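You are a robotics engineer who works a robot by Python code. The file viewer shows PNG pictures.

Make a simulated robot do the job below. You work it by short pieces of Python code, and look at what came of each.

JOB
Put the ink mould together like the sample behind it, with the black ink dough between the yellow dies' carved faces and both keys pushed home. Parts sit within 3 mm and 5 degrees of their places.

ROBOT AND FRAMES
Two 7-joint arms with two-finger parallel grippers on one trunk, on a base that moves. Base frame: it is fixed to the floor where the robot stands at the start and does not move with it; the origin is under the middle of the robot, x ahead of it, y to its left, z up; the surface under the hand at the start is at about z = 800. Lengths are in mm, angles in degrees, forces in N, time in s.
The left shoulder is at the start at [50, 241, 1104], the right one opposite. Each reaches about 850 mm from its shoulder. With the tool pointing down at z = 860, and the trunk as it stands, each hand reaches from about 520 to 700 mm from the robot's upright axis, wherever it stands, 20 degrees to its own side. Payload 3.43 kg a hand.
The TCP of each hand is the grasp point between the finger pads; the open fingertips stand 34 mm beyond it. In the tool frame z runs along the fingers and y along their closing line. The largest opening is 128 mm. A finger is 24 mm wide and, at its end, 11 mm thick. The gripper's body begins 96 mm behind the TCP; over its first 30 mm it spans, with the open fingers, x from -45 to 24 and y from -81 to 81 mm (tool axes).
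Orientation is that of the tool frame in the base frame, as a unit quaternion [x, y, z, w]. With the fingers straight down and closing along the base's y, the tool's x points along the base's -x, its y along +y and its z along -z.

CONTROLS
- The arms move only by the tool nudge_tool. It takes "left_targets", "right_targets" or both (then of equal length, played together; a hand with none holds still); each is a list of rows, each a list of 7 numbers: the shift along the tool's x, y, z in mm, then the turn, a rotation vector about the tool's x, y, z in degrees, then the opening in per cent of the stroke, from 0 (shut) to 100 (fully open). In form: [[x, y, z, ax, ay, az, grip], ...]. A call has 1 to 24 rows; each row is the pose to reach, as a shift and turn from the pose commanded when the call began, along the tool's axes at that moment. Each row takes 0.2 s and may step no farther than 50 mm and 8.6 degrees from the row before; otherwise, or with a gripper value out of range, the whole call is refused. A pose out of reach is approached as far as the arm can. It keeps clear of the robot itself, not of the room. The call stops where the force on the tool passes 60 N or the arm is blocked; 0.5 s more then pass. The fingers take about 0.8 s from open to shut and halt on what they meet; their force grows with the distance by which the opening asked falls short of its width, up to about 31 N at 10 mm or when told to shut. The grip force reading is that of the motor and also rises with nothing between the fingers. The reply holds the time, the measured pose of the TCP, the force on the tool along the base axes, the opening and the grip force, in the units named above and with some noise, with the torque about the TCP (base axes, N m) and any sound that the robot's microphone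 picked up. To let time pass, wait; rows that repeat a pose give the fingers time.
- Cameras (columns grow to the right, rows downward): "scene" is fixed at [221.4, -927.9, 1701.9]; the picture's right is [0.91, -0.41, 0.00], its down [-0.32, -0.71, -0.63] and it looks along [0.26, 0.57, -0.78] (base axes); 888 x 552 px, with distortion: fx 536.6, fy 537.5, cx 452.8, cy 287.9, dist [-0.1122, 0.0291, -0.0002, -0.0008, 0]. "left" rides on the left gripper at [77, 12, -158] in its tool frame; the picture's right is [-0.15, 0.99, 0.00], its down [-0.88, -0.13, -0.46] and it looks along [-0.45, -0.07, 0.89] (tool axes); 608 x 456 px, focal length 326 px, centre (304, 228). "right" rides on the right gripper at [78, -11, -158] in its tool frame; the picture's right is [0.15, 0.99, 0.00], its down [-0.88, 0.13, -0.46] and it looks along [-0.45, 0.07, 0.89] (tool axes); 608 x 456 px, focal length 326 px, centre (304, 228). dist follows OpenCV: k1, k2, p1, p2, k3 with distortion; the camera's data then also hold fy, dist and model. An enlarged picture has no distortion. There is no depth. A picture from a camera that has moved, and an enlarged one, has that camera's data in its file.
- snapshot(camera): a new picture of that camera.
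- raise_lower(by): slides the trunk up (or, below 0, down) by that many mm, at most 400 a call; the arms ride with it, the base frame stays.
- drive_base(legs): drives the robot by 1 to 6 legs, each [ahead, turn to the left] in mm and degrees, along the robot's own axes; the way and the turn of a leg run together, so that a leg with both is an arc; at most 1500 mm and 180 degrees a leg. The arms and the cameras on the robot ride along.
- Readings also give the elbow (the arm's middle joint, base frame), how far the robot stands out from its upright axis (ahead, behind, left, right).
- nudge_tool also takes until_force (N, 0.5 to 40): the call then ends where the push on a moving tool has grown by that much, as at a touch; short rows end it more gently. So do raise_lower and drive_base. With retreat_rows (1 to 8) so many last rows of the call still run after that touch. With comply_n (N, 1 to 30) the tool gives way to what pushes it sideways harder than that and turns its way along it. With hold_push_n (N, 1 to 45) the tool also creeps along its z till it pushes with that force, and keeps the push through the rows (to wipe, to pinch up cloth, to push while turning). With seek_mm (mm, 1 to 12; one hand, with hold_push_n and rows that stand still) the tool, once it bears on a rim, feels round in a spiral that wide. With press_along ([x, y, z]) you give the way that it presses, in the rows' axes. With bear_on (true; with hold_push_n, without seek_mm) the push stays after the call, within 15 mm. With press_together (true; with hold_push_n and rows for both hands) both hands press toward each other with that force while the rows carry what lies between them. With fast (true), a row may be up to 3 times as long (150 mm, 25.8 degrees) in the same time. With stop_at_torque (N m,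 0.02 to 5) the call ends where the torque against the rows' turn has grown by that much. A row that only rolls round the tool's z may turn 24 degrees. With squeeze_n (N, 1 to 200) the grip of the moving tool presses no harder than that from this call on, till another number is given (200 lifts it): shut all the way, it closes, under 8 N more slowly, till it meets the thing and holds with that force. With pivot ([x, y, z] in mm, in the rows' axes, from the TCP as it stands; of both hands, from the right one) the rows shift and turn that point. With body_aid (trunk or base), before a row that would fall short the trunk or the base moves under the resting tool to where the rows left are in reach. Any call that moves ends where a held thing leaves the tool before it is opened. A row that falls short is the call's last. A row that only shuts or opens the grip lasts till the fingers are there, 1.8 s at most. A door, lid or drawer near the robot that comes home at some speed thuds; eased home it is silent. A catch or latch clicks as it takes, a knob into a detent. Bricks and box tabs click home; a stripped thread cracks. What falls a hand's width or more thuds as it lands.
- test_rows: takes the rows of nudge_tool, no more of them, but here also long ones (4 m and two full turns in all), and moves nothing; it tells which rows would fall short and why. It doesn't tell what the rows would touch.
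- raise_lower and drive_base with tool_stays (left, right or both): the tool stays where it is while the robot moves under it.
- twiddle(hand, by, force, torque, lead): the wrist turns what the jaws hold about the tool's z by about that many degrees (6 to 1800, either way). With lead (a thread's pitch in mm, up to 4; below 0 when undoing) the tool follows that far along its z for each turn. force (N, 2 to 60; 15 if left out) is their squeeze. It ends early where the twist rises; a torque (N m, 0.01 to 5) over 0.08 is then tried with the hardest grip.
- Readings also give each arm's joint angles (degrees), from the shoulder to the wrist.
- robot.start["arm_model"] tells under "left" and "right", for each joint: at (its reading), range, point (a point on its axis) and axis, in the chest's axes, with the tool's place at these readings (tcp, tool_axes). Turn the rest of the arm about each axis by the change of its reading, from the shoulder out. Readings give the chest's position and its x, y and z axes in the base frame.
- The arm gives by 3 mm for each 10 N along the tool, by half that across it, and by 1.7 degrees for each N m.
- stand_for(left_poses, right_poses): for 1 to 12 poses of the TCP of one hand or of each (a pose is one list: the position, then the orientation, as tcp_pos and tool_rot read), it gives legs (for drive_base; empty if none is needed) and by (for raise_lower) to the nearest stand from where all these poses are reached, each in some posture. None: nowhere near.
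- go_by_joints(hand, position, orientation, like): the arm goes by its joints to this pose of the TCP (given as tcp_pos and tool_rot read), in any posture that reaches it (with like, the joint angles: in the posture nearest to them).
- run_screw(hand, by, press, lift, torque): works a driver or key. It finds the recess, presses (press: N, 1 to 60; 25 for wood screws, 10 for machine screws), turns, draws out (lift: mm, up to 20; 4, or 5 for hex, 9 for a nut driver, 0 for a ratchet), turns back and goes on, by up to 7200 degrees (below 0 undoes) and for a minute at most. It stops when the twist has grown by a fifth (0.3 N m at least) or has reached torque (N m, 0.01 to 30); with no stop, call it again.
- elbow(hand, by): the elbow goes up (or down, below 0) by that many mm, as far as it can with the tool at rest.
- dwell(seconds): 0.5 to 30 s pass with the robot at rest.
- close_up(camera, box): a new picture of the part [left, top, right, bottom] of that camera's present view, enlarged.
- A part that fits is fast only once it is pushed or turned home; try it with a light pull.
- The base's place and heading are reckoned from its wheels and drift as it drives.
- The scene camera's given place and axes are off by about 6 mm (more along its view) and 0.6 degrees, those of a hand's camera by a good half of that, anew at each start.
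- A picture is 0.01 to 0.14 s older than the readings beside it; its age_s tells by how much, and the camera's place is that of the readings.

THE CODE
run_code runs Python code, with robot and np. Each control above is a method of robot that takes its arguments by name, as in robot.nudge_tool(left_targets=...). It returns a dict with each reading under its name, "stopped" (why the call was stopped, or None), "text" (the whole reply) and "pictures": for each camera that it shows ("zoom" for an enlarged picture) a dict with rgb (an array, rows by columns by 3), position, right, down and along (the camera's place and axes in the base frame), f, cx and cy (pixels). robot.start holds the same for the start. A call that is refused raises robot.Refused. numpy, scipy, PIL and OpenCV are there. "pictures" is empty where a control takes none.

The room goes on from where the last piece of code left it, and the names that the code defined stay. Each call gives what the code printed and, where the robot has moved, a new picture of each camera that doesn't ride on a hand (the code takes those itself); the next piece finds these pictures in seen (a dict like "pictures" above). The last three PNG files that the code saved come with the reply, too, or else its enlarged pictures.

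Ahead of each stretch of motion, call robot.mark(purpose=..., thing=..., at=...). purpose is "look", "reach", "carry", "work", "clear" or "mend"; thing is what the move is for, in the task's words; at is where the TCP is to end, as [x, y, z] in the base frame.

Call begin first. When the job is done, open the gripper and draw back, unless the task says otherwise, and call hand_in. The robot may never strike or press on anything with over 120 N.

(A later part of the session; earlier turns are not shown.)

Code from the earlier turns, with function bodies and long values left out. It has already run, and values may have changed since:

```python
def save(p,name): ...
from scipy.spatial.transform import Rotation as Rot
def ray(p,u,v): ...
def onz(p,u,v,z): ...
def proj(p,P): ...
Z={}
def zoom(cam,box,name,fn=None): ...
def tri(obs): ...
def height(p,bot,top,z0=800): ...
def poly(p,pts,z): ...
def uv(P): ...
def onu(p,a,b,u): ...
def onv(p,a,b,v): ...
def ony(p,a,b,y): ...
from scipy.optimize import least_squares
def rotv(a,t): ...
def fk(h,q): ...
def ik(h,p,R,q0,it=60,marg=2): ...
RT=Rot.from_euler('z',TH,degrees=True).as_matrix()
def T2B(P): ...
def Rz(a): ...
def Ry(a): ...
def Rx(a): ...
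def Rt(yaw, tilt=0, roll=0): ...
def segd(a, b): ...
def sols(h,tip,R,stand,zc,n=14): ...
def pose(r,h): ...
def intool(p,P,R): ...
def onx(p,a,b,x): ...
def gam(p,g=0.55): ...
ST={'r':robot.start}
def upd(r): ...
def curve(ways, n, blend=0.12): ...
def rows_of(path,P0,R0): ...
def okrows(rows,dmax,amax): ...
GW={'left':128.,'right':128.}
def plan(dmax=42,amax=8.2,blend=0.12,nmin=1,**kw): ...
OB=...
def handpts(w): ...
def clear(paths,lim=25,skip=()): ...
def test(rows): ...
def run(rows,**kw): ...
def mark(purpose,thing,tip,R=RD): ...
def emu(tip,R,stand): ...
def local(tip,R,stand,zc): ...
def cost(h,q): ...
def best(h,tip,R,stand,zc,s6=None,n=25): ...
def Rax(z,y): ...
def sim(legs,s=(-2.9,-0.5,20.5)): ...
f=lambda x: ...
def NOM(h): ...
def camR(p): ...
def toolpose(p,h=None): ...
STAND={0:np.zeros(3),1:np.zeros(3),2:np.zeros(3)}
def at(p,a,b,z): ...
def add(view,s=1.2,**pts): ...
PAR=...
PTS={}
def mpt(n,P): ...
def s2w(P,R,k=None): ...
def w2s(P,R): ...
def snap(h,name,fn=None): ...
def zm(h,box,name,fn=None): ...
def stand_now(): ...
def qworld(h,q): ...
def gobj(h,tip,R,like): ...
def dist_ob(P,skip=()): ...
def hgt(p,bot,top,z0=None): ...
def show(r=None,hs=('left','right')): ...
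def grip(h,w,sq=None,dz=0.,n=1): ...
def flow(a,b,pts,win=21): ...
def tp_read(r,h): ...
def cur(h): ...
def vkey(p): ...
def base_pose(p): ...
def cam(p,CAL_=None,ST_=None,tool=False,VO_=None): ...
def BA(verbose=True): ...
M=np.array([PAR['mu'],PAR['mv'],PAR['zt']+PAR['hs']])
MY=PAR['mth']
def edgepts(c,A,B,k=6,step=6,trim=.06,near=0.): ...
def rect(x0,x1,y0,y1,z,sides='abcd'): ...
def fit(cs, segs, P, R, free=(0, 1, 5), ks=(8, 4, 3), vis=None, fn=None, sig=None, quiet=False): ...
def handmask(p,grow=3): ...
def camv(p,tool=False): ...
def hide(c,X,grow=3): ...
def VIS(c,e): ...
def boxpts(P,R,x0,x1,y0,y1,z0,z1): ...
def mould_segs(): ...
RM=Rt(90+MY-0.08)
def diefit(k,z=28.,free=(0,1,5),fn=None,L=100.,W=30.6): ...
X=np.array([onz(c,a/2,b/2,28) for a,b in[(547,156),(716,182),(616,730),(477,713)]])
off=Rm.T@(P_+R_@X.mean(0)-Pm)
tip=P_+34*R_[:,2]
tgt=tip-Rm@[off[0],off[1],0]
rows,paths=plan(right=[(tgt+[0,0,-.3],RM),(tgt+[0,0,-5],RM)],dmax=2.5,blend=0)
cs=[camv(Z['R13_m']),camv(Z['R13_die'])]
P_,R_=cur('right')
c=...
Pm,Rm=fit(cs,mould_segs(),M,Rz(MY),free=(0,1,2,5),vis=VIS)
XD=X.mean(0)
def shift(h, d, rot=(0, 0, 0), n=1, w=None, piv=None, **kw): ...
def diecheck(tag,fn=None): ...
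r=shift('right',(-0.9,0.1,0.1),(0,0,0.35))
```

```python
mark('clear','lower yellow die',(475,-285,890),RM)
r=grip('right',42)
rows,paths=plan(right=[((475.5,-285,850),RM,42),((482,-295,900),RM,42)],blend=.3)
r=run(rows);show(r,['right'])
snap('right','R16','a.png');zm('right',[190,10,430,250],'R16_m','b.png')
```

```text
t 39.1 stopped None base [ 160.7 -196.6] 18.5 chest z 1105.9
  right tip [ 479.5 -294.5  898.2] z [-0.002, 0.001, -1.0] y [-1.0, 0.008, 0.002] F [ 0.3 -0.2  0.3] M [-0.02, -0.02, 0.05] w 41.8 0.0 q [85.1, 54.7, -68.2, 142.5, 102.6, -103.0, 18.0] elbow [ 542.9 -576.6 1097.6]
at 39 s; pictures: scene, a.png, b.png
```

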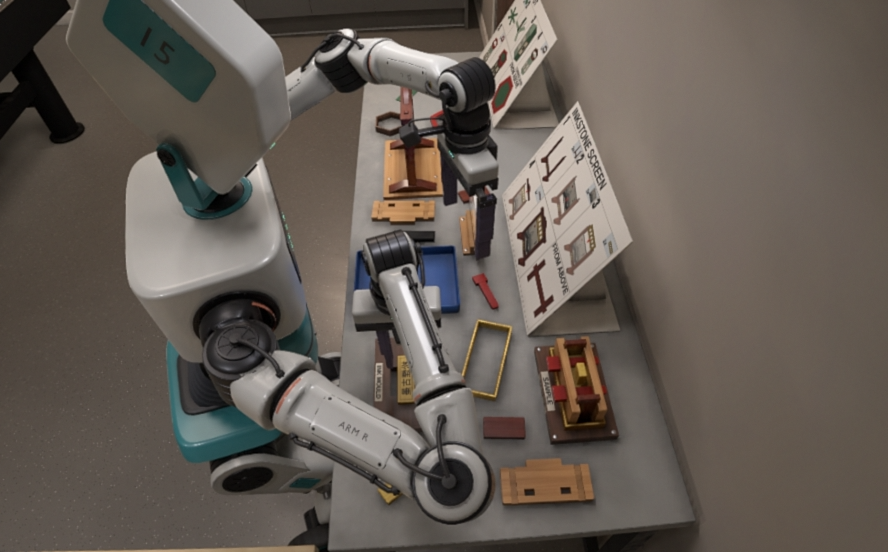

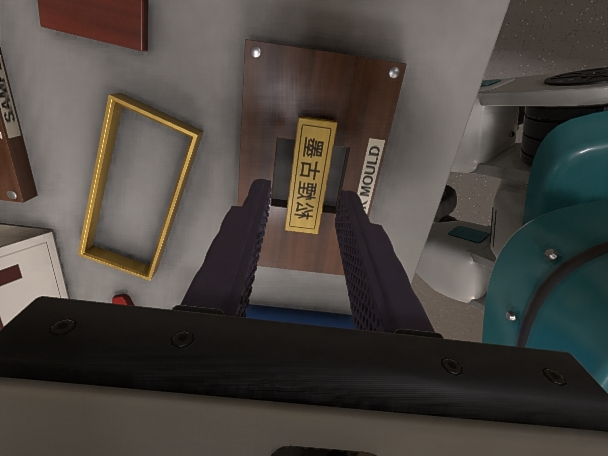

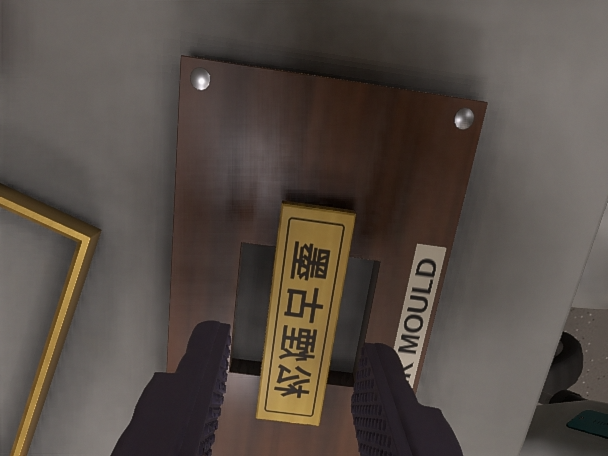

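```python
zm('right',[70,80,230,290],'R16_h')
mark('reach','black ink dough',(490,105,830))
r=upd(robot.drive_base(legs=[[-90,-18.5]]))
STAND[3]=STAND[2].copy();CURST=3;show(r)
snap('right','R17','a.png');snap('left','L17','b.png')
```

```text
t 40.7 stopped None base [  73.5 -207.5] -0.2 chest z 1105.9
  left tip [ 511.7 -282.2 1046. ] z [0.002, 0.0, -1.0] y [-0.004, 1.0, 0.0] F [ 0.5  0.5 -0.7] M [0.0, 0.02, -0.01] w 128.0 0.1 q [116.3, -3.5, -86.6, 64.8, -66.5, 102.2, -108.2] elbow [ 399.9   -6.6 1245.6]
  right tip [ 348.2 -404.9  898.9] z [0.001, 0.001, -1.0] y [-0.944, 0.329, -0.001] F [-0.2  0.8  0.3] M [0.01, -0.02, -0.01] w 41.8 0.0 q [85.1, 54.7, -68.2, 142.5, 102.6, -103.0, 18.0] elbow [ 317.4 -689.1 1097.6]
at 41 s; pictures: scene, a.png, b.png
```

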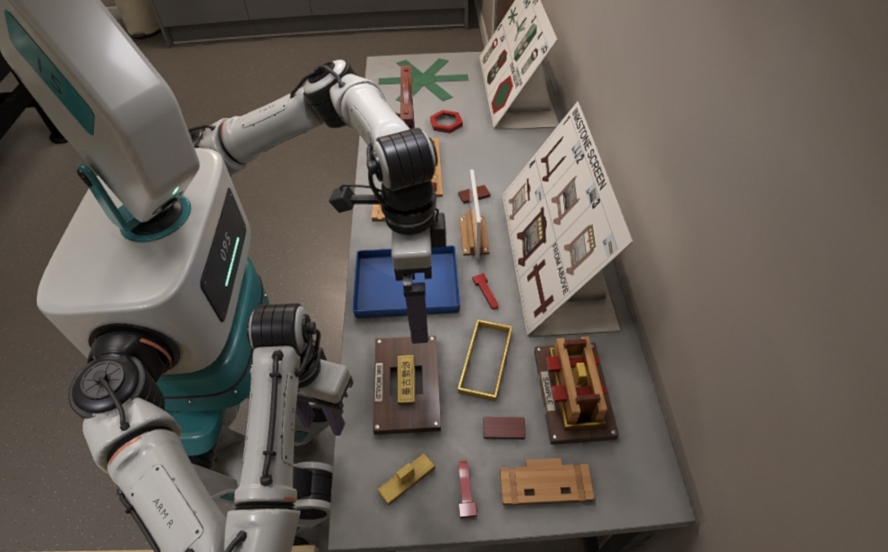

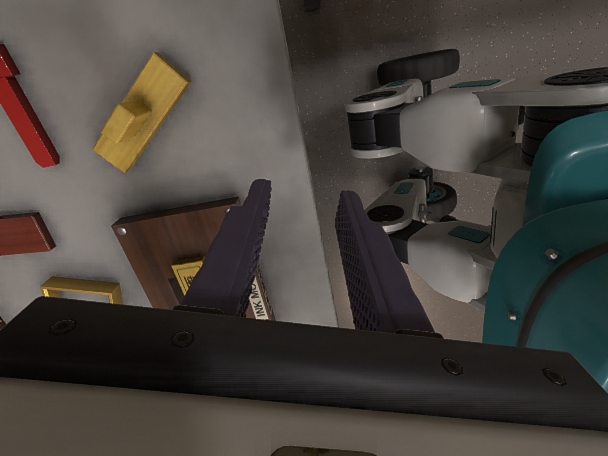

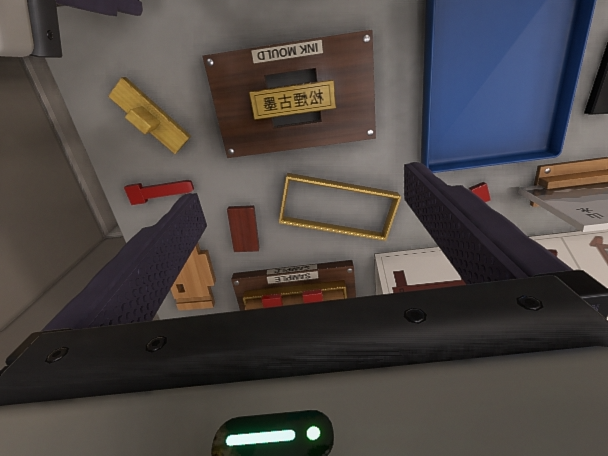

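```python
def mould_obs(view,hidefn=None,fn=None,ks=(14,6,3),addit=True):
    c=camv(Z[view])
    if hidefn: hidefn(c)
    M0=np.array([PAR['mu'],PAR['mv'],PAR['zt']+PAR['hs']]);segs=mould_segs()
    Pm,Rm=fit(c,segs,M0,Rz(PAR['mth']),free=(0,1,2,5),vis=VIS,ks=ks,fn=fn,quiet=True,sig=(30,30,3,3))
    Ls=[]
    for A,B in segs:
        e=edgepts(c,Pm+Rm@A,Pm+Rm@B,2.5);e=e[VIS(c,e)] if len(e) else e
        a,b=proj(c,[Pm+Rm@A,Pm+Rm@B]);t=(b-a)/np.linalg.norm(b-a);nr=np.array([-t[1],t[0]])
        if len(e)<4: Ls.append(None);continue
        s=(e-a)@t;d=(e-a)@nr
        if np.ptp(s)>120: x=least_squares(lambda x:x[0]+x[1]*s/100-d,[0,0],loss='cauchy',f_scale=.4).x
        else: x=[np.median(d),0]
        Ls.append((a+x[0]*nr,t+x[1]/100*nr))
    got={}
    for g,pre in enumerate('cab'):
        for i,nm in enumerate(['00','10','11','01']):
            l1,l2=Ls[4*g+i],Ls[4*g+(i-1)%4]
            if l1 is None or l2 is None: continue
            k=np.linalg.solve(np.stack([l1[1],-l2[1]],1),l2[0]-l1[0]);got['m_'+pre+nm]=tuple(l1[0]+k[0]*l1[1])
    print(view,Pm,round(np.degrees(np.arctan2(Rm[1,0],Rm[0,0])),2),list(got))
    if addit:add(view,.8,**got)
def hidedie(c): hide(c,boxpts(M,Rz(MY),-16,16,-51,51,0,9),4)
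zm('left',[190,15,390,170],'L17_m');mould_obs('L17_m',hidedie,'a.png',ks=(25,10,5,3))
mould_obs('R16_m',hidedie)
def hideheld(view):
    def f(c):
        P,R=s2w(*base_pose(Z[view]),Z[view]['stand']);hide(c,boxpts(P,R,-50,52,-15,15,28,37))
    return f
for v in('R11_m','R11_die','R13_m','R13_die'): mould_obs(v,hideheld(v))
zm('left',[215,165,415,315],'L17_h','b.png');zm('left',[100,65,250,210],'L17_t','c.png')
BA()
```

```text
L17_m [ 475.3 -287.1  820.5] -0.48 ['m_c00', 'm_c10', 'm_c11', 'm_c01', 'm_a00', 'm_a01', 'm_b10', 'm_b11']
R16_m [ 474.  -285.4  818.8] 0.06 ['m_c00', 'm_c10', 'm_a00', 'm_b10']
R11_m [ 474.6 -285.8  819.5] -0.28 ['m_c00', 'm_c10', 'm_a00', 'm_b10']
R11_die [ 474.7 -286.2  819.6] -0.25 ['m_c11', 'm_c01', 'm_a00', 'm_b10']
R13_m [ 476.1 -285.6  819.4] -0.0 ['m_c00', 'm_c10', 'm_a00', 'm_b10']
R13_die [ 476.  -285.6  819.4] 0.01 ['m_a00', 'm_b10']
{'zt': (800.03, 0.39), 'mu': (474.0, 0.99), 'mv': (-284.6, 1.01), 'mth': (-0.2, 0.13), 'mL': (194.1, 0.4), 'mW': (119.88, 0.27), 'sa': (23.22, 0.09), 'sL': (61.11, 0.19), 'sW': (14.74, 0.16), 'fb': (1.32, 0.24), 'fw': (11.81, 0.09), 'hA': (13.88, 0.43), 'hB': (13.79, 0.5), 'hH': (18.18, 0.49), 'hE': (9.38, 0.61), 'hD': (9.06, 0.56), 'hK': (10.01, 0.72), 'hs': (17.96, 0.36), 'hC': (5.12, 0.95)}
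left [0.79, 1.86, -1.64, -0.1, 0.23, -0.01] [0.5, 0.56, 0.8, 0.15, 0.12, 0.08]
right [-0.14, -1.79, 1.37, 0.08, 0.02, 0.34] [0.49, 0.46, 0.7, 0.12, 0.12, 0.08]
scene [0.13, -2.65, 7.14, 0.41, -0.33, 0.11] [2.32, 2.08, 1.87, 0.1, 0.11, 0.12]
{0: [0.0, -0.0, -0.0], 1: [0.0, 0.0, 0.0], 2: [3.89, -1.94, 0.2], 3: [3.65, -1.1, 0.53]}
{('right', 0.0): [-0.3, -0.5, 0.7], ('left', 0.0): [0.5, -0.3, 0.1], ('right', 8.8): [-0.0, -0.5, -0.1], ('left', 8.8): [-0.3, -0.8, 1.6], ('right', 12.0): [0.3, 0.6, -0.6], ('right', 14.2): [0.3, -0.4, 0.4], ('right', 26.1): [0.8, 0.3, 0.6], ('left', 40.7): [-0.4, 0.8, -0.8], ('right', 39.1): [0.2, 0.1, 0.2], ('right', 32.7): [-0.2, 0.6, -0.5], ('right', 35.1): [-1.5, 0.3, -0.4]}
{'S_base': 0.6, 'R_base': 0.5, 'L_base': 0.5, 'R2_base': 0.8, 'L2_base': 0.8, 'S_sideA': 0.5, 'R2_A': 1.3, 'S_sideB': 0.6, 'L_sideB': 1.5, 'L2_left': 1.3, 'S_hoop': 0.5, 'L2_hoop': 0.6, 'S_key1': 0.4, 'S_die': 1.0, 'L2_far': 1.8, 'S_sample': 1.3, 'R3_die': 1.3, 'R3_sample': 0.5, 'R3_key': 1.1, 'S_key2': 1.4, 'R4_key': 0.7, 'R9_die': 0.5, 'L17_m': 0.4, 'R16_m': 0.6, 'R11_m': 0.4, 'R11_die': 0.4, 'R13_m': 0.5, 'R13_die': 0.3, 'FL_t1': 1.2, 'FL_t2': 0.5, 'FR_t1': 0.5, 'FR_t2': 1.8}
at 41 s; pictures: a.png, b.png, c.png
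```

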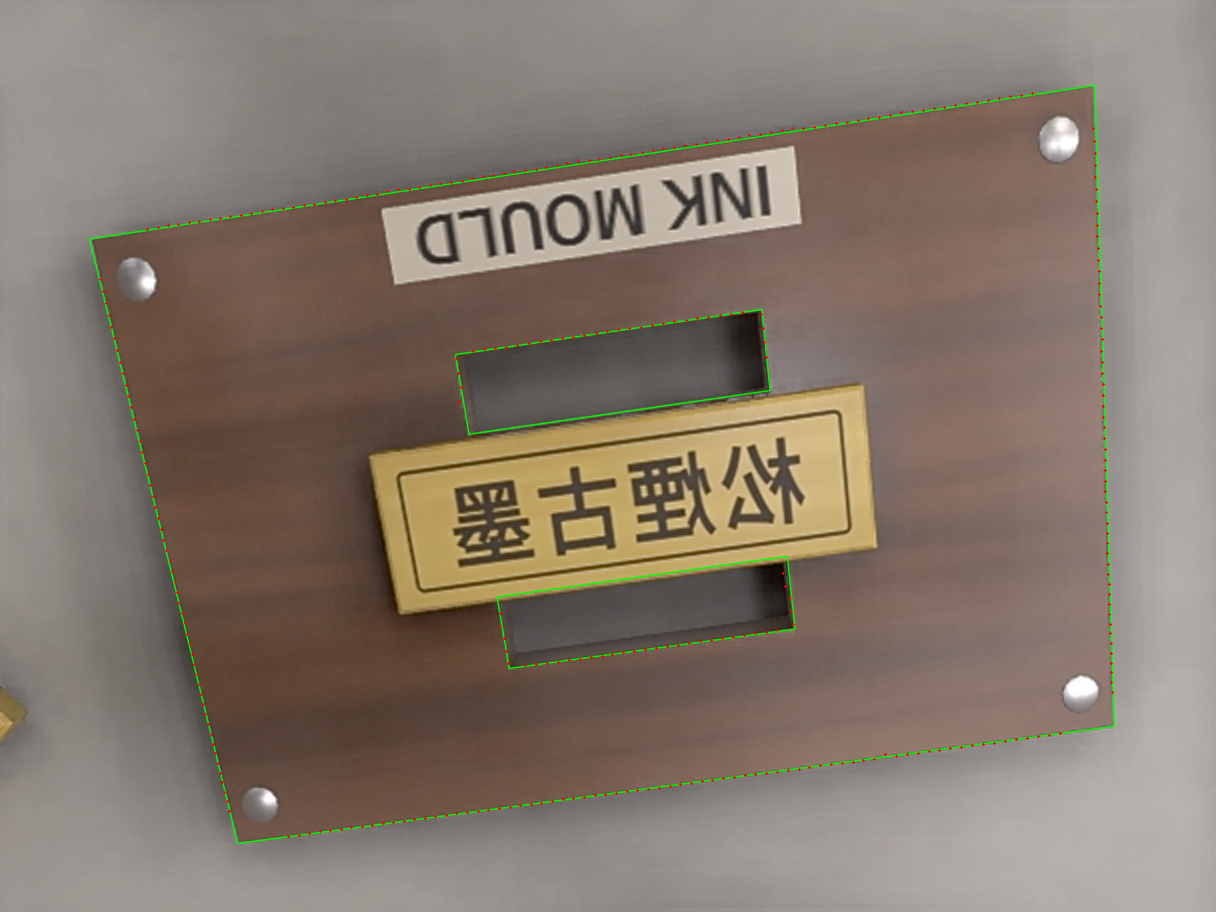

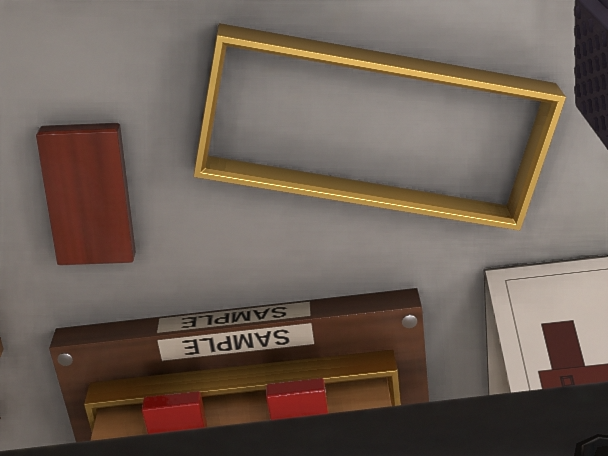

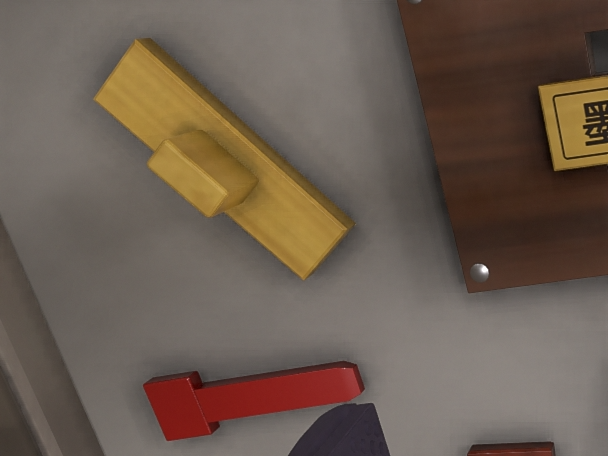

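```python
add('L17_h',E_1=(37,135),E_2=(120,132),E_3=(133,262),E_4=(58,265),H_4=(216,37),H_1=(565,98),H_2=(521,231),H_3=(194,177),s_00=(51,349),s_01=(421,308),C_0=(485,269))
zt=PAR['zt'];M=np.array([PAR['mu'],PAR['mv'],zt+PAR['hs']]);MY=PAR['mth']
C=lambda k:cam(Z[k])
print('panel +V top',tri([(C('S_screen'),479,315),(C('L2_left'),543,428)]),tri([(C('S_screen'),487,315),(C('L2_left'),538,439)]))
print('panel -V top',tri([(C('S_screen'),493,438),(C('L_far'),35,276)]))
print('jig',[at(Z['S_sideB'],*q,810) for q in [(174,152),(526,136)]],[at(Z['L_far'],*q,810) for q in [(333,60),(285,194),(560,110)]],at(Z['L2_left'],541,288,810))
print('jig h',hgt(Z['S_sideB'],(176,167),(174,152)))
pb=[at(Z['S_sideB'],*q,838) for q in[(319,84),(372,82)]];print('post base',pb)
def onv2(c,a,b,v):
    o,d=ray(c,a,b);return o+d*(v-o[1])/d[1]
for v in(225,235,245): print(v,onv2(C('S_lgrip'),568,313,v),onv2(C('S_lgrip'),606,312,v))
DG=np.array([at(Z['L_sideB'],*q,814) for q in [(137,131),(202,150),(128,372),(66,353)]]);print('dough',DG,DG.mean(0))
print({n:PTS[n] for n in PTS if n[0] in 'AB'})
print('die top',[Rz(-MY)@(at(Z['L17_m'],a/2,b/2,826)-M) for a,b in[(398,476),(839,408),(852,533),(420,593)]])
```

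```text
panel +V top (array([631.6, 179.8, 930.2]), [np.float64(0.40162021042282625), np.float64(0.40162021042273477)]) (array([640. , 184.1, 926.7]), [np.float64(0.027243614156535454), np.float64(0.027243614156625583)])
panel -V top (array([630.2,  11.2, 929.1]), [np.float64(0.8602237513058322), np.float64(0.8602237513057336)])
jig [array([422.4, 239.2, 810. ]), array([569.9, 238.6, 810. ])] [array([422.1, 238. , 810. ]), array([567.8, 240.2, 810. ]), array([420.2, 473.1, 810. ])] [568.2 236.6 810. ]
jig h 8.3
post base [array([485.1, 244.8, 838. ]), array([507. , 244.5, 838. ])]
225 [ 483.3  225.  1041.1] [ 508.1  225.  1040.7]
235 [ 482.8  235.  1034.6] [ 507.9  235.  1034.2]
245 [ 482.3  245.  1028.1] [ 507.6  245.  1027.7]
dough [[447.4  92.1 814. ]
 [449.1 117.3 814. ]
 [543.6 109.4 814. ]
 [540.8  83.1 814. ]] [495.2 100.5 814. ]
{'A_tl': array([ 629.2, -461.6]), 'A_tr': array([ 779.3, -467.2]), 'A_t1': array([ 674.3, -463. ]), 'A_t2': array([ 734.5, -465.2]), 'A_h1': array([ 664.6, -501. ]), 'A_h2': array([ 681.5, -501.4]), 'A_h3': array([ 680.9, -512.7]), 'A_h4': array([ 664.1, -512.2]), 'A_k1': array([ 724.5, -503.1]), 'A_k2': array([ 741.6, -503.6]), 'A_k3': array([ 741., -515.]), 'A_k4': array([ 724.2, -514.4]), 'B_tl': array([395.3, 163.1]), 'B_tr': array([544.9, 153.6]), 'B_h': array([435.3, 209.7]), 'B_k': array([512. , 204.1]), 'B_t1': array([439.6, 160.2]), 'B_t2': array([500.4, 155.2])}
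die top [array([ -9.8, -46.6,   8. ]), array([-10.6,  42.6,   8. ]), array([13., 43.,  8.]), array([ 12.9, -46.6,   8. ])]
at 41 s; pictures: none, as the robot has not moved
```

```python
OB.update(panel=(629,642,9,185,800,931),screen=(481,510,230,475,800,1040),jig=(420,571,237,475,800,810),feet=(433,562,242,275,800,838),holder=(606,670,30,156,800,835),tray=(370,592,-132,43,800,833))
c=camv(Z['L17_m']);hidedie(c);Pm,Rm=fit(c,mould_segs(),M,Rz(MY),free=(0,1,2,5),vis=VIS,quiet=True)
X=np.array([Rm.T@(onz(c,a/2,b/2,Pm[2]+8)-Pm) for a,b in[(398,476),(839,408),(852,533),(420,593)]]);print('die border',X,X.mean(0))
def track(h,path,q=None,pr=True):
    st,zc=stand_now();q=np.array(ST['r'][h+'_joint angles']) if q is None else np.array(q,float);Q=[];best={}
    for i,(tip,R,g) in enumerate(path):
        q,ok=ik(h,*local(tip,R,st,zc),q,marg=0.5);Q.append(q)
        if not ok: print('  ik fails at',i,q.round(0))
        pts=qworld(h,q)[2];t=np.linspace(0,1,10)[:,None]
        for n,d in dist_ob(np.vstack([pts[3]+(pts[5]-pts[3])*t,pts[1]+(pts[3]-pts[1])*t])).items():
            if d-48<40 and d-48<best.get(n,(1e9,))[0]: best[n]=(round(float(d-48)),i)
    Q=np.array(Q)
    if pr: print('  ',h,'end q',Q[-1].round(0),'min',Q.min(0).round(0),'max',Q.max(0).round(0),'max step',np.abs(np.diff(Q,axis=0)).max().round(0) if len(Q)>1 else 0,'elbow',pts[3].round(0),'arm near',best)
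    return Q[-1]
dg=DG.mean(0);dd=DG[2]+DG[3]-DG[0]-DG[1];gy=np.degrees(np.arctan2(dd[1],dd[0]));RG=Rt(gy);print(dg,gy)
ay=-2.15;Ac=(PTS['A_tl']+PTS['A_tr'])/2+30*cs(ay-90)[:2] if callable(cs) else None
cs_=lambda a:np.array([np.cos(np.radians(a)),np.sin(np.radians(a)),0])
Ac=np.r_[(PTS['A_tl']+PTS['A_tr'])/2,0]+30*cs_(ay-90);Ag=Ac-55*cs_(ay);RA=Rt(ay);print(Ac,Ag)
rows,paths=plan(left=[((497,70,915),RG,46),((dg[0],dg[1],842),RG,44)],right=[((600,-485,890),Rt(5),80),((Ag[0],Ag[1],842),RA,80)],blend=.3)
clear(paths,40);test(rows)
for h in paths: track(h,paths[h])
```

```text
die border [[-10.4 -45.2   8. ]
 [-11.2  43.6   8. ]
 [ 12.3  44.    8. ]
 [ 12.2 -45.2   8. ]] [ 0.7 -0.7  8. ]
[495.2 100.5 814. ] -5.1591610017548035
[ 703.1 -494.3    0. ] [ 648.1 -492.3    0. ]
left 13 rows; near: {('finger', 'tray'): (25.2, 12)}
right 13 rows; near: {}
every row is in reach
   left end q [  97.   65.  -98.  111.  -88.   88. -140.] min [  97.   -0.  -98.   69.  -88.   88. -140.] max [ 116.   65.  -87.  111.  -67.  102. -107.] max step 8.0 elbow [ 271.  301. 1122.] arm near {}
   right end q [ 83.  38. -76.  71.  82. -97.  34.] min [  83.   38.  -76.   71.   82. -104.   18.] max [ 85.  56. -69. 141. 102. -97.  34.] max step 8.0 elbow [ 383. -631. 1079.] arm near {}
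at 41 s; pictures: scene
```

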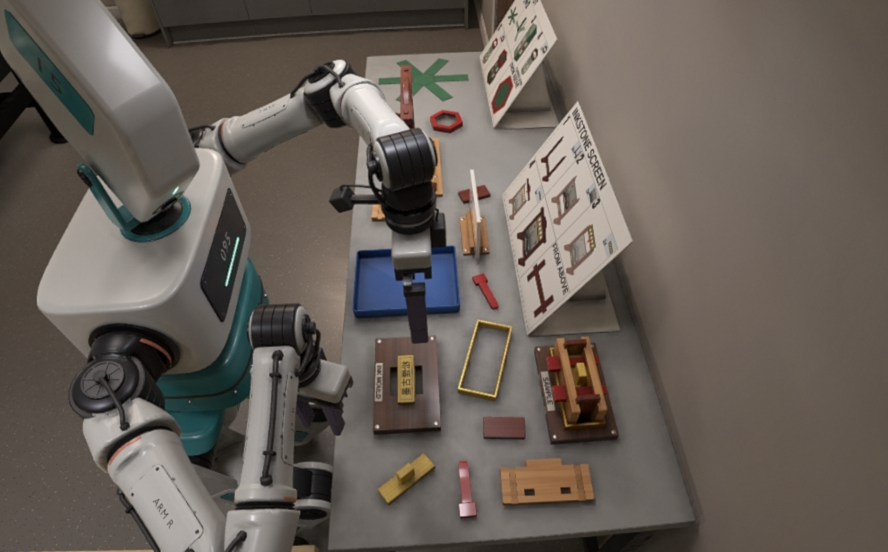

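```python
mark('reach','black ink dough',(dg[0],dg[1],802),RG)
r=run(rows);show(r)
snap('left','L18','a.png');zm('left',[170,20,450,300],'L18_g','b.png');snap('right','R18','c.png');zm('right',[170,100,450,320],'R18_A')
```

```text
t 44.7 stopped None base [  73.1 -207.5] -0.3 chest z 1105.1
  left tip [495.6 101.3 842.2] z [-0.005, -0.005, -1.0] y [0.087, 0.996, -0.005] F [-0.   0.3  0. ] M [-0.02, 0.02, -0.02] w 43.9 0.1 q [98.2, 65.0, -98.6, 110.9, -86.8, 87.8, -139.7] elbow [ 273.4  304.3 1122. ]
  right tip [ 650.3 -492.7  841.6] z [-0.0, 0.002, -1.0] y [0.037, 0.999, 0.002] F [-0.7 -1.1  0.6] M [0.01, 0.05, -0.01] w 79.7 0.1 q [83.5, 38.1, -76.9, 69.6, 82.0, -96.7, 33.0] elbow [ 380.9 -625.6 1077.9]
at 45 s; pictures: scene, a.png, b.png, c.png
```

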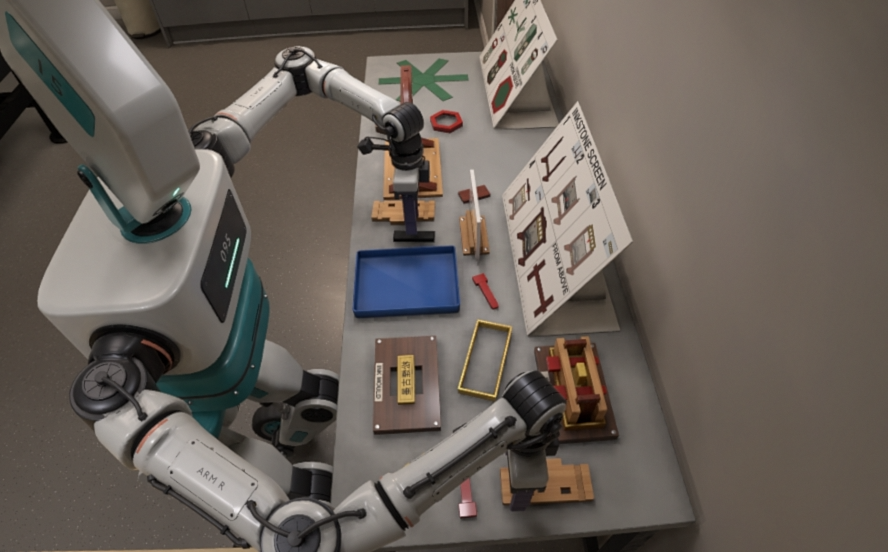

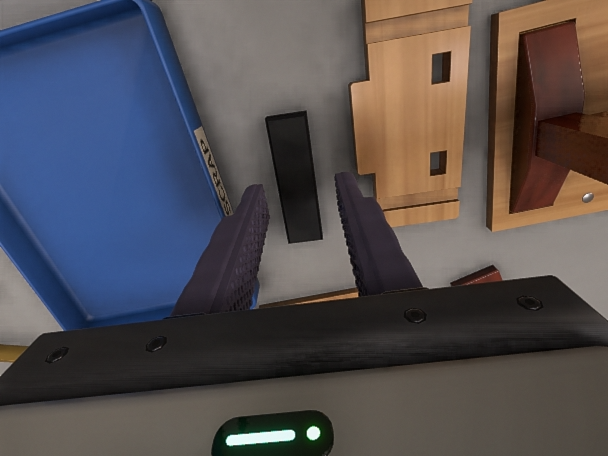

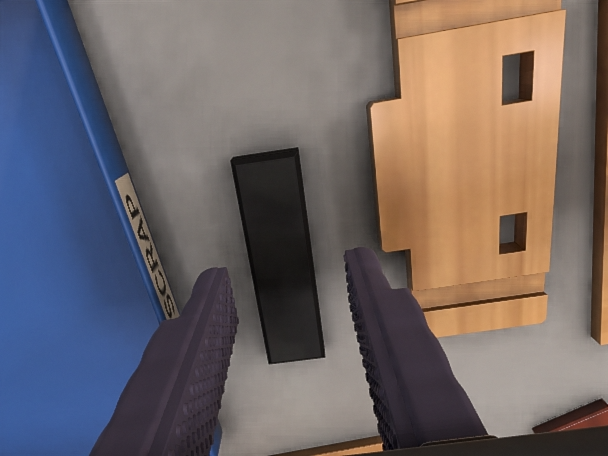

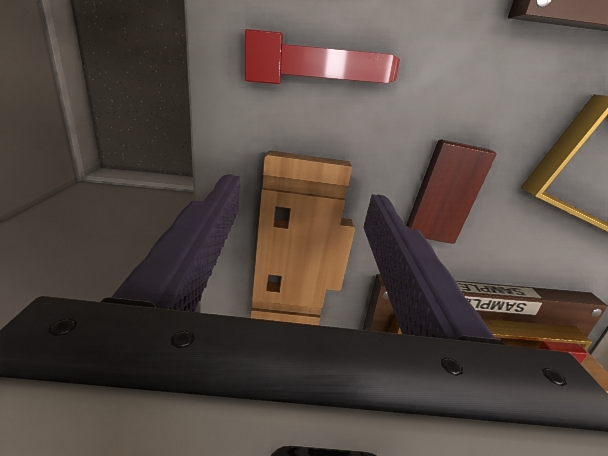

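```python
zm('right',[235,0,415,120],'R18_k','a.png');zm('left',[330,0,608,300],'L18_B','b.png');save(Z['R18_A'],'c.png')
p=Z['L18_g']
G=np.array([at(p,*q,z) for q,z in [((231,161),813),((298,152),813),((325,357),814),((269,363),814)]]);print(G,G.mean(0),np.linalg.norm(np.roll(G,1,0)-G,axis=1))
print(cur('left')[0],cur('right')[0])
```

```text
[[447.9  88.  813. ]
 [450.8 115.1 813. ]
 [544.8 106.6 814. ]
 [541.9  79.6 814. ]] [496.4  97.3 813.5] [94.3 27.3 94.4 27.2]
[495.8 101.5 876.2] [ 650.3 -492.8  875.6]
at 45 s; pictures: a.png, b.png, c.png
```

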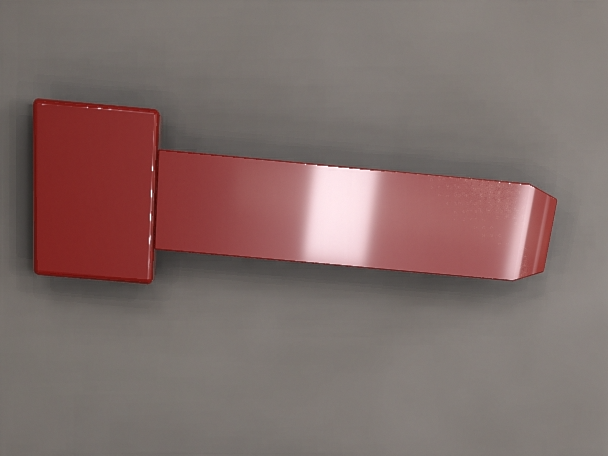

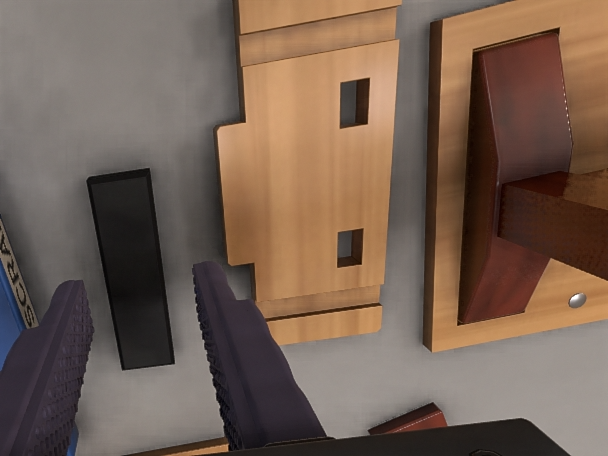

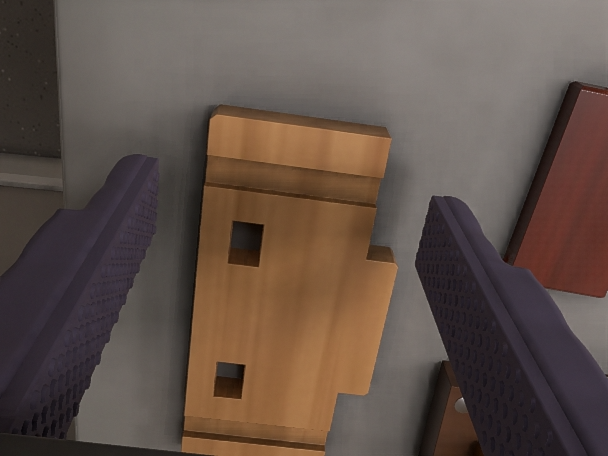

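```python
add('L18_B',B_t1=(246,122),B_t2=(254,264),B_h=(370,77),B_k=(361,265))
add('R18_A',A_tl=(391,137),A_t1=(367,260),A_t2=(337,393),A_h1=(263,224),A_h2=(260,267),A_h3=(228,264),A_h4=(233,221),A_k1=(245,365),A_k2=(242,399),A_k3=(214,397),A_k4=(217,362))
BA();zt=PAR['zt']
p=Z['L18_g']
G=np.array([at(p,*q,z) for q,z in [((231,161),813),((298,152),813),((325,357),814),((269,363),814)]]);print(G,G.mean(0),np.linalg.norm(np.roll(G,1,0)-G,axis=1))
def side_segs(z=0):  # x along the length, y up from the shoulder, z = out of the grooved face (0 on that face)
    s=[((-73,60,z),(-62,60,z)),((-50,60,z),(50,60,z)),((62,60,z),(73,60,z)),((-75,0,z),(-75,58,z)),((75,0,z),(75,58,z)),((-75,0,z),(-62,0,z)),((-50,0,z),(-30,0,z)),((30,0,z),(50,0,z)),((62,0,z),(75,0,z)),((-28,-12,z),(28,-12,z)),((-30,0,z),(-30,-10,z)),((30,0,z),(30,-10,z))]
    return s+rect(-38.5,-21.5,38,49,z)+rect(21.5,38.5,38,49,z)+[((x,0,z),(x,60,z)) for x in(-61.5,-50.2,50.2,61.5)]
RAb=Rz(ay+180);PA,RAo=fit(camv(Z['R18_A']),side_segs(),np.r_[(PTS['A_tl']+PTS['A_tr'])/2,814],RAb,vis=VIS,ks=(5,3,2),fn='a.png')
PB,RBo=fit(camv(Z['L18_B']),side_segs(),np.r_[(PTS['B_tl']+PTS['B_tr'])/2,814],Rz(-3.65),vis=VIS,ks=(5,3,2),fn='b.png')
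print('jig',at(Z['L18_B'],442,20,810),at(Z['L18_B'],431,22,800),at(Z['L18_B'],423,344,800),'foot',at(Z['L18_B'],478,52,818),'end2',at(Z['L18_B'],435,408,809),at(Z['L18_B'],375,432,809))
```

```text
{'zt': (800.02, 0.38), 'mu': (473.93, 0.97), 'mv': (-283.39, 0.95), 'mth': (-0.18, 0.13), 'mL': (193.54, 0.36), 'mW': (119.58, 0.25), 'sa': (23.18, 0.09), 'sL': (60.94, 0.19), 'sW': (14.68, 0.16), 'fb': (1.03, 0.22), 'fw': (11.76, 0.09), 'hA': (13.79, 0.43), 'hB': (13.88, 0.47), 'hH': (18.24, 0.47), 'hE': (9.47, 0.6), 'hD': (8.93, 0.56), 'hK': (9.93, 0.71), 'hs': (17.93, 0.36), 'hC': (4.61, 0.95)}
left [0.85, 1.63, -0.61, -0.14, 0.22, -0.05] [0.45, 0.49, 0.74, 0.13, 0.11, 0.07]
right [-0.31, -1.92, 2.19, 0.07, 0.06, 0.35] [0.49, 0.45, 0.65, 0.12, 0.12, 0.07]
scene [1.2, -4.93, 9.39, 0.32, -0.4, 0.12] [2.25, 1.99, 1.66, 0.1, 0.11, 0.11]
{0: [-0.0, -0.0, -0.0], 1: [-0.0, 0.0, -0.0], 2: [3.52, -0.75, 0.23], 3: [1.94, 1.0, 0.45]}
{('right', 0.0): [-0.3, 0.1, 0.8], ('left', 0.0): [0.2, -0.3, -0.1], ('right', 8.8): [0.1, -0.5, 0.1], ('left', 8.8): [-0.5, -1.3, 1.5], ('right', 12.0): [0.1, 0.5, -0.9], ('right', 14.2): [-0.0, -0.6, 0.4], ('right', 26.1): [0.6, 0.6, 0.8], ('left', 40.7): [0.6, 0.4, -1.4], ('right', 39.1): [0.6, 0.1, 0.3], ('right', 32.7): [0.1, 0.6, -0.4], ('right', 35.1): [-1.3, 0.3, -0.3], ('left', 44.7): [-0.1, 0.1, -0.2], ('right', 44.7): [-0.4, -0.5, -0.1]}
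{'S_base': 0.5, 'R_base': 0.5, 'L_base': 0.5, 'R2_base': 0.8, 'L2_base': 0.8, 'S_sideA': 0.7, 'R2_A': 1.2, 'S_sideB': 0.6, 'L_sideB': 1.6, 'L2_left': 1.2, 'S_hoop': 0.6, 'L2_hoop': 0.6, 'S_key1': 0.5, 'S_die': 1.1, 'L2_far': 1.9, 'S_sample': 1.6, 'R3_die': 1.3, 'R3_sample': 0.4, 'R3_key': 1.1, 'S_key2': 1.4, 'R4_key': 0.7, 'R9_die': 0.5, 'L17_m': 0.3, 'R16_m': 0.6, 'R11_m': 0.4, 'R11_die': 0.4, 'R13_m': 0.5, 'R13_die': 0.4, 'L17_h': 1.0, 'L18_B': 0.4, 'R18_A': 0.5, 'FL_t1': 1.3, 'FL_t2': 0.7, 'FR_t1': 0.7, 'FR_t2': 1.6}
[[447.   90.1 813. ]
 [449.9 117.2 813. ]
 [543.5 108.6 814. ]
 [540.6  81.7 814. ]] [495.3  99.4 813.5] [93.9 27.2 94.  27. ]
  fit [704.63, -462.4, 814.0] dx [0.6, 0.46, 0.01] res [(0, 1, 38, 0.1), (0, 2, 5, 0.3), (0, 4, 29, 0.2), (0, 6, 6, -0.0), (0, 7, 8, -0.1), (0, 8, 6, -0.2), (0, 9, 21, -0.0), (0, 10, 4, -0.3), (0, 11, 4, -0.1), (0, 12, 5, 0.0), (0, 13, 4, 0.0), (0, 14, 5, 0.1), (0, 15, 4, -0.4), (0, 16, 7, -0.1), (0, 17, 5, 0.2), (0, 18, 7, 0.2), (0, 19, 5, -0.6), (0, 21, 22, 1.0), (0, 22, 29, -0.2), (0, 23, 29, -1.1)]
  fit [469.87, 157.34, 814.0] dx [0.03, -0.88, -0.76] res [(0, 1, 40, 0.3), (0, 2, 3, 0.3), (0, 4, 14, -1.0), (0, 5, 4, -0.2), (0, 6, 9, -0.2), (0, 7, 4, -0.4), (0, 9, 21, -0.3), (0, 10, 4, 0.8), (0, 11, 3, 0.9), (0, 12, 7, 0.2), (0, 13, 4, -1.2), (0, 14, 7, 0.6), (0, 15, 4, 1.1), (0, 16, 5, 0.0), (0, 17, 4, -1.0), (0, 18, 6, 0.6), (0, 19, 4, 0.8), (0, 20, 27, 0.5), (0, 21, 26, 0.2), (0, 22, 17, -1.7), (0, 23, 2, -1.9)]
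jig [421.9 238.6 810. ] [421.7 239.5 800. ] [569.7 238.9 800. ] foot [435.6 248.1 818. ] end2 [606.1 241.5 809. ] [615.1 209.1 809. ]
at 45 s; pictures: a.png, b.png
```

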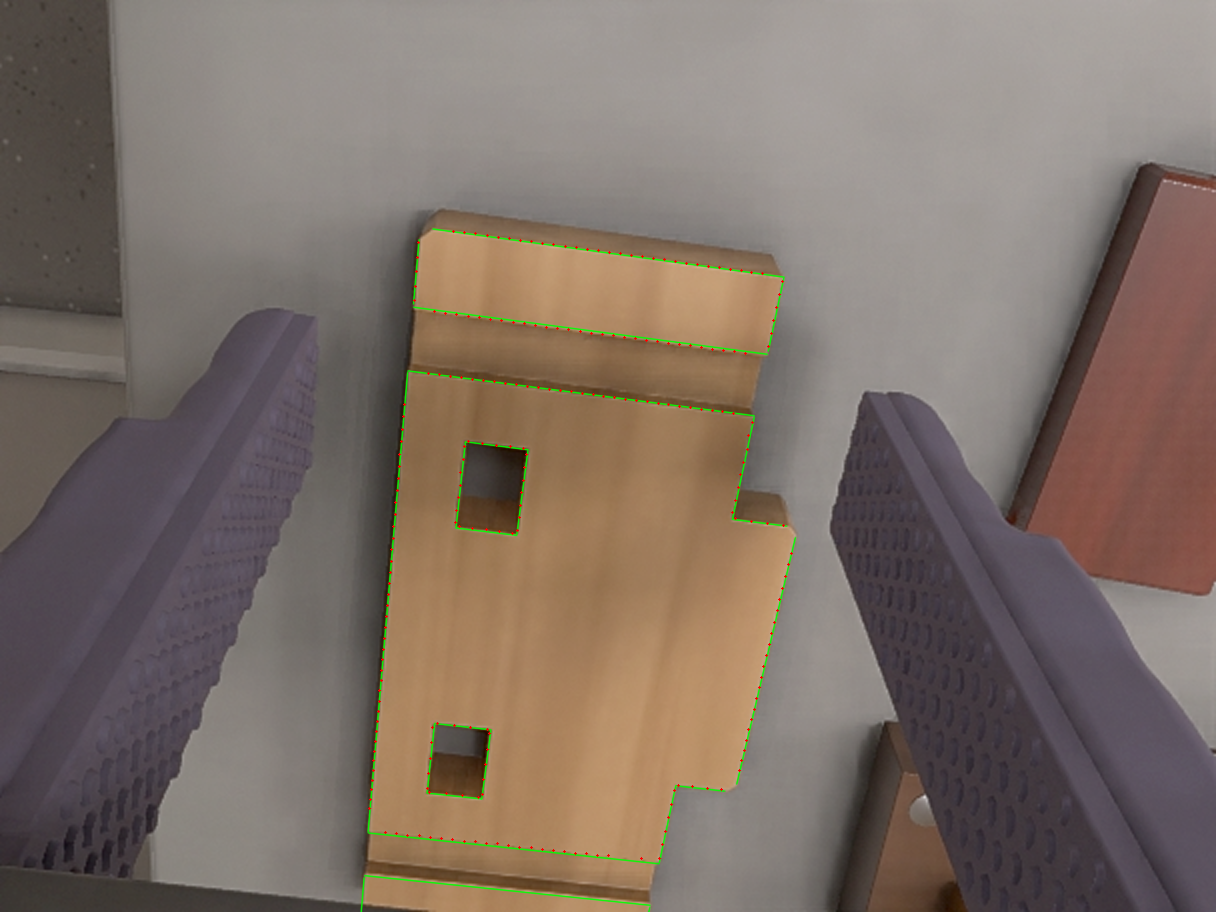

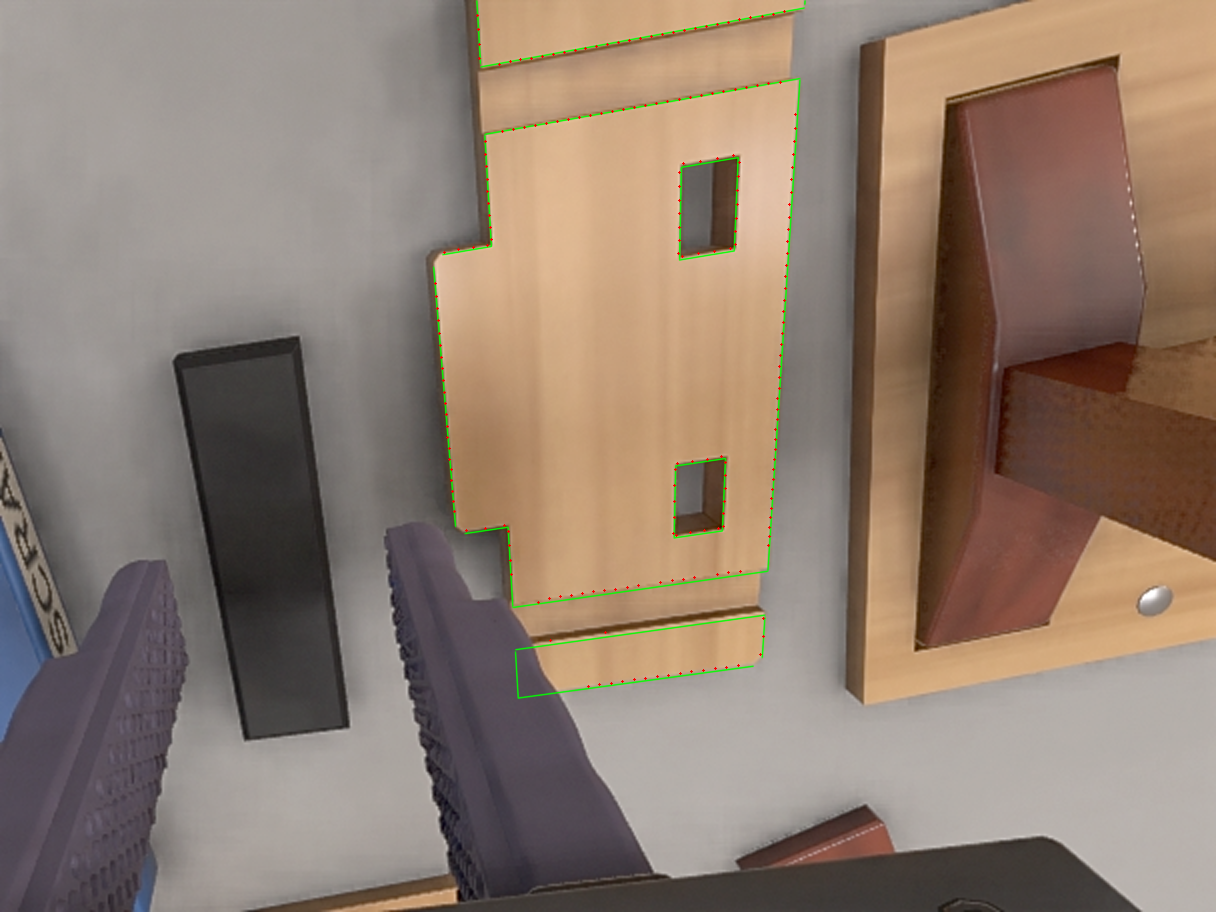

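```python
RG=Rt(-5.1);RA=Rt(-2.14);M=np.array([PAR['mu'],PAR['mv'],zt+PAR['hs']]);MY=PAR['mth']
rows,paths=plan(left=[((495.3,99.4,818),RG,42),((495.3,99.4,803.5),RG,42)],right=[((648.5,-490.3,818),RA,74),((648.5,-490.3,802),RA,74)],dmax=14,blend=.3)
r=run(rows);show(r)
r=grip('left',0,8);show(r,['left'])
mark('reach','side board',(648.5,-490.3,802),RA)
r=grip('right',0,200);show(r,['right'])
snap('left','L19','a.png');zm('left',[170,70,450,310],'L19_g');snap('right','R19','b.png');zm('right',[170,100,450,320],'R19_A')
```

```text
t 46.2 stopped None base [  73.1 -207.5] -0.3 chest z 1105.1
  left tip [493.5  99.9 802.2] z [0.005, 0.005, -1.0] y [0.098, 0.995, 0.005] F [ 0.1  1.  -0.5] M [0.01, -0.01, -0.04] w 42.2 0.1 q [93.7, 64.1, -100.4, 111.3, -91.5, 82.9, -138.7] elbow [ 277.5  300.7 1111.2]
  right tip [ 645.7 -489.1  801.8] z [-0.002, 0.002, -1.0] y [0.039, 0.999, 0.002] F [ 0.6  0.4 -0.1] M [-0.04, 0.01, 0.01] w 73.9 0.0 q [79.5, 38.0, -77.5, 69.7, 80.2, -92.8, 33.1] elbow [ 375.4 -621.7 1062.2]
t 48.0 stopped None base [  73.1 -207.5] -0.3 chest z 1105.1
  left tip [493.5  99.9 802.3] z [0.005, 0.007, -1.0] y [0.094, 0.996, 0.007] F [-0.1 -0.5  0.2] M [0.0, -0.01, 0.0] w 27.6 8.4 q [93.6, 64.1, -100.3, 111.3, -91.5, 82.9, -138.6] elbow [ 277.5  300.7 1111.2]
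t 49.2 stopped None base [  73.1 -207.5] -0.3 chest z 1105.1
  right tip [ 645.8 -489.3  801.8] z [0.0, 0.0, -1.0] y [0.039, 0.999, 0.0] F [ 0.2 -0.2  0.1] M [-0.01, 0.02, 0.0] w 59.4 30.9 q [79.4, 38.1, -77.5, 69.8, 80.1, -92.8, 33.2] elbow [ 377.5 -627.5 1061.1]
at 49 s; pictures: scene, a.png, b.png
```

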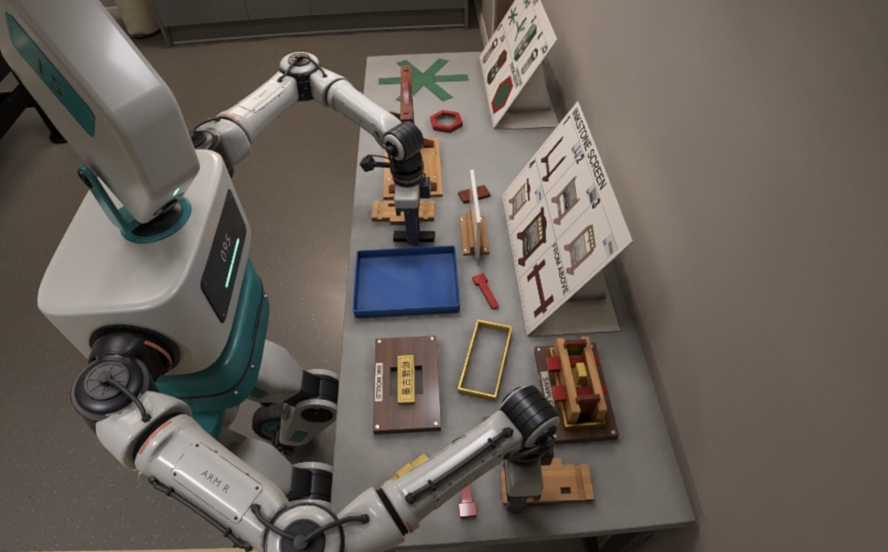

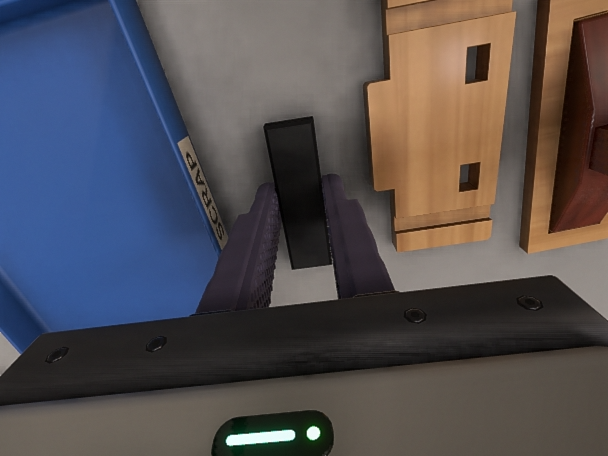

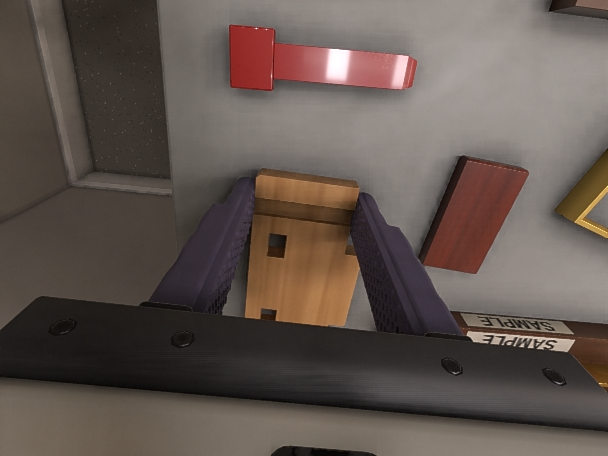

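```python
def meas(h): return s2w(*tp_read(ST['r'],h))
CMD={h:tp_read(ST['r'],h) for h in('left','right')}   # commanded pose, stand frame
def cur(h): return s2w(*CMD[h])
def blendpose(a,b,k): return a[0]+k*(b[0]-a[0]),Rot.from_rotvec(k*Rot.from_matrix(b[1]@a[1].T).as_rotvec()).as_matrix()@a[1]
def run(rows,**kw):
    r=upd(robot.nudge_tool(**{h+'_targets':v for h,v in rows.items()},**kw))
    for h,v in rows.items():
        GW[h]=v[-1][6]*1.28;P,R=CMD[h];m=tp_read(r,h)
        ps=[(P,R)]+[(P+R@x[:3],R@Rot.from_rotvec(np.radians(x[3:6])).as_matrix()) for x in v]
        if r['stopped'] or any(k in kw for k in('comply_n','hold_push_n','seek_mm','pivot')):
            cand=[blendpose(a,b,t) for a,b in zip(ps[:-1],ps[1:]) for t in np.linspace(0,1,21)]
            c=min(cand,key=lambda c:np.linalg.norm(c[0]-m[0]));k=.3 if np.linalg.norm(c[0]-m[0])<2.5 and not any(k in kw for k in('comply_n','hold_push_n')) else 1.
        else: c=ps[-1];k=.3 if np.linalg.norm(v[-1][:3])<100 else .5
        CMD[h]=blendpose(c,m,k)
        print('  ',h,'read-cmd',(m[0]-c[0]).round(1),np.degrees(Rot.from_matrix(m[1]@c[1].T).as_rotvec()).round(2).tolist())
    return r
def show(r=None,hs=('left','right')):
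    r=r or ST['r']
    print('t',r['time'],'stopped',r['stopped'],'chest z',r['chest position'][2])
    for h in hs:
        P,R=meas(h)
        print(' ',h,'tip',P+34*R[:,2],'z',np.round(R[:,2],3).tolist(),'y',np.round(R[:,1],3).tolist(),'F',RT.T@np.array(r[h+'_wrist_force']),'M',np.round(RT.T@np.array(r[h+'_moment']),2).tolist(),'w',r[h+'_grip_width'],r[h+'_grip_force'],'q',r[h+'_joint angles'],'elbow',uv(r[h+'_elbow']))
    for l in r['text'].split('\n'):
        k=l.split(':')[0]
        if k not in r or k in ('sound','heard'): print('  >',l)
RM=Rt(90+MY)
rows,paths=plan(left=[((493,95,870),RG),((484,-90,905),Rt(40)),((M[0],M[1]+10,885),Rt(88)),((M[0],M[1],842),RM)],blend=.22)
clear({'left':[(t,R,28) for t,R,g in paths['left']]},30);test(rows);track('left',paths['left'])
mark('carry','black ink dough',(M[0],M[1],829),RM)
r=run(rows);show(r,['left'])
snap('left','L20','a.png');zm('left',[150,0,430,210],'L20_m');zm('left',[165,90,445,315],'L20_g','b.png')
```

```text
left 16 rows; near: {('finger', 'table'): (18.8, 0), ('finger', 'tray'): (24.0, 1), ('finger', 'mould'): (24.0, 15)}
every row is in reach
   left end q [ 100.   -0. -100.   87.  -79.   81.   -5.] min [  95.   -0. -100.   87.  -90.   81. -138.] max [104.  64. -94. 113. -76.  91.  -5.] max step 13.0 elbow [ 430.   11. 1157.] arm near {}
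   left read-cmd [0.6 1.7 1.1] [0.1, 0.35, 0.1]
t 52.9 stopped None chest z 1106.7
  left tip [ 474.3 -281.7  843.1] z [-0.006, 0.002, -1.0] y [-1.0, 0.001, 0.006] F [-0.4 -0.6 -0.3] M [-0.02, -0.02, -0.01] w 27.6 8.4 q [99.9, -0.5, -99.9, 86.1, -79.0, 81.0, -5.7] elbow [ 433.     7.1 1159. ]
at 53 s; pictures: scene, a.png, b.png
```

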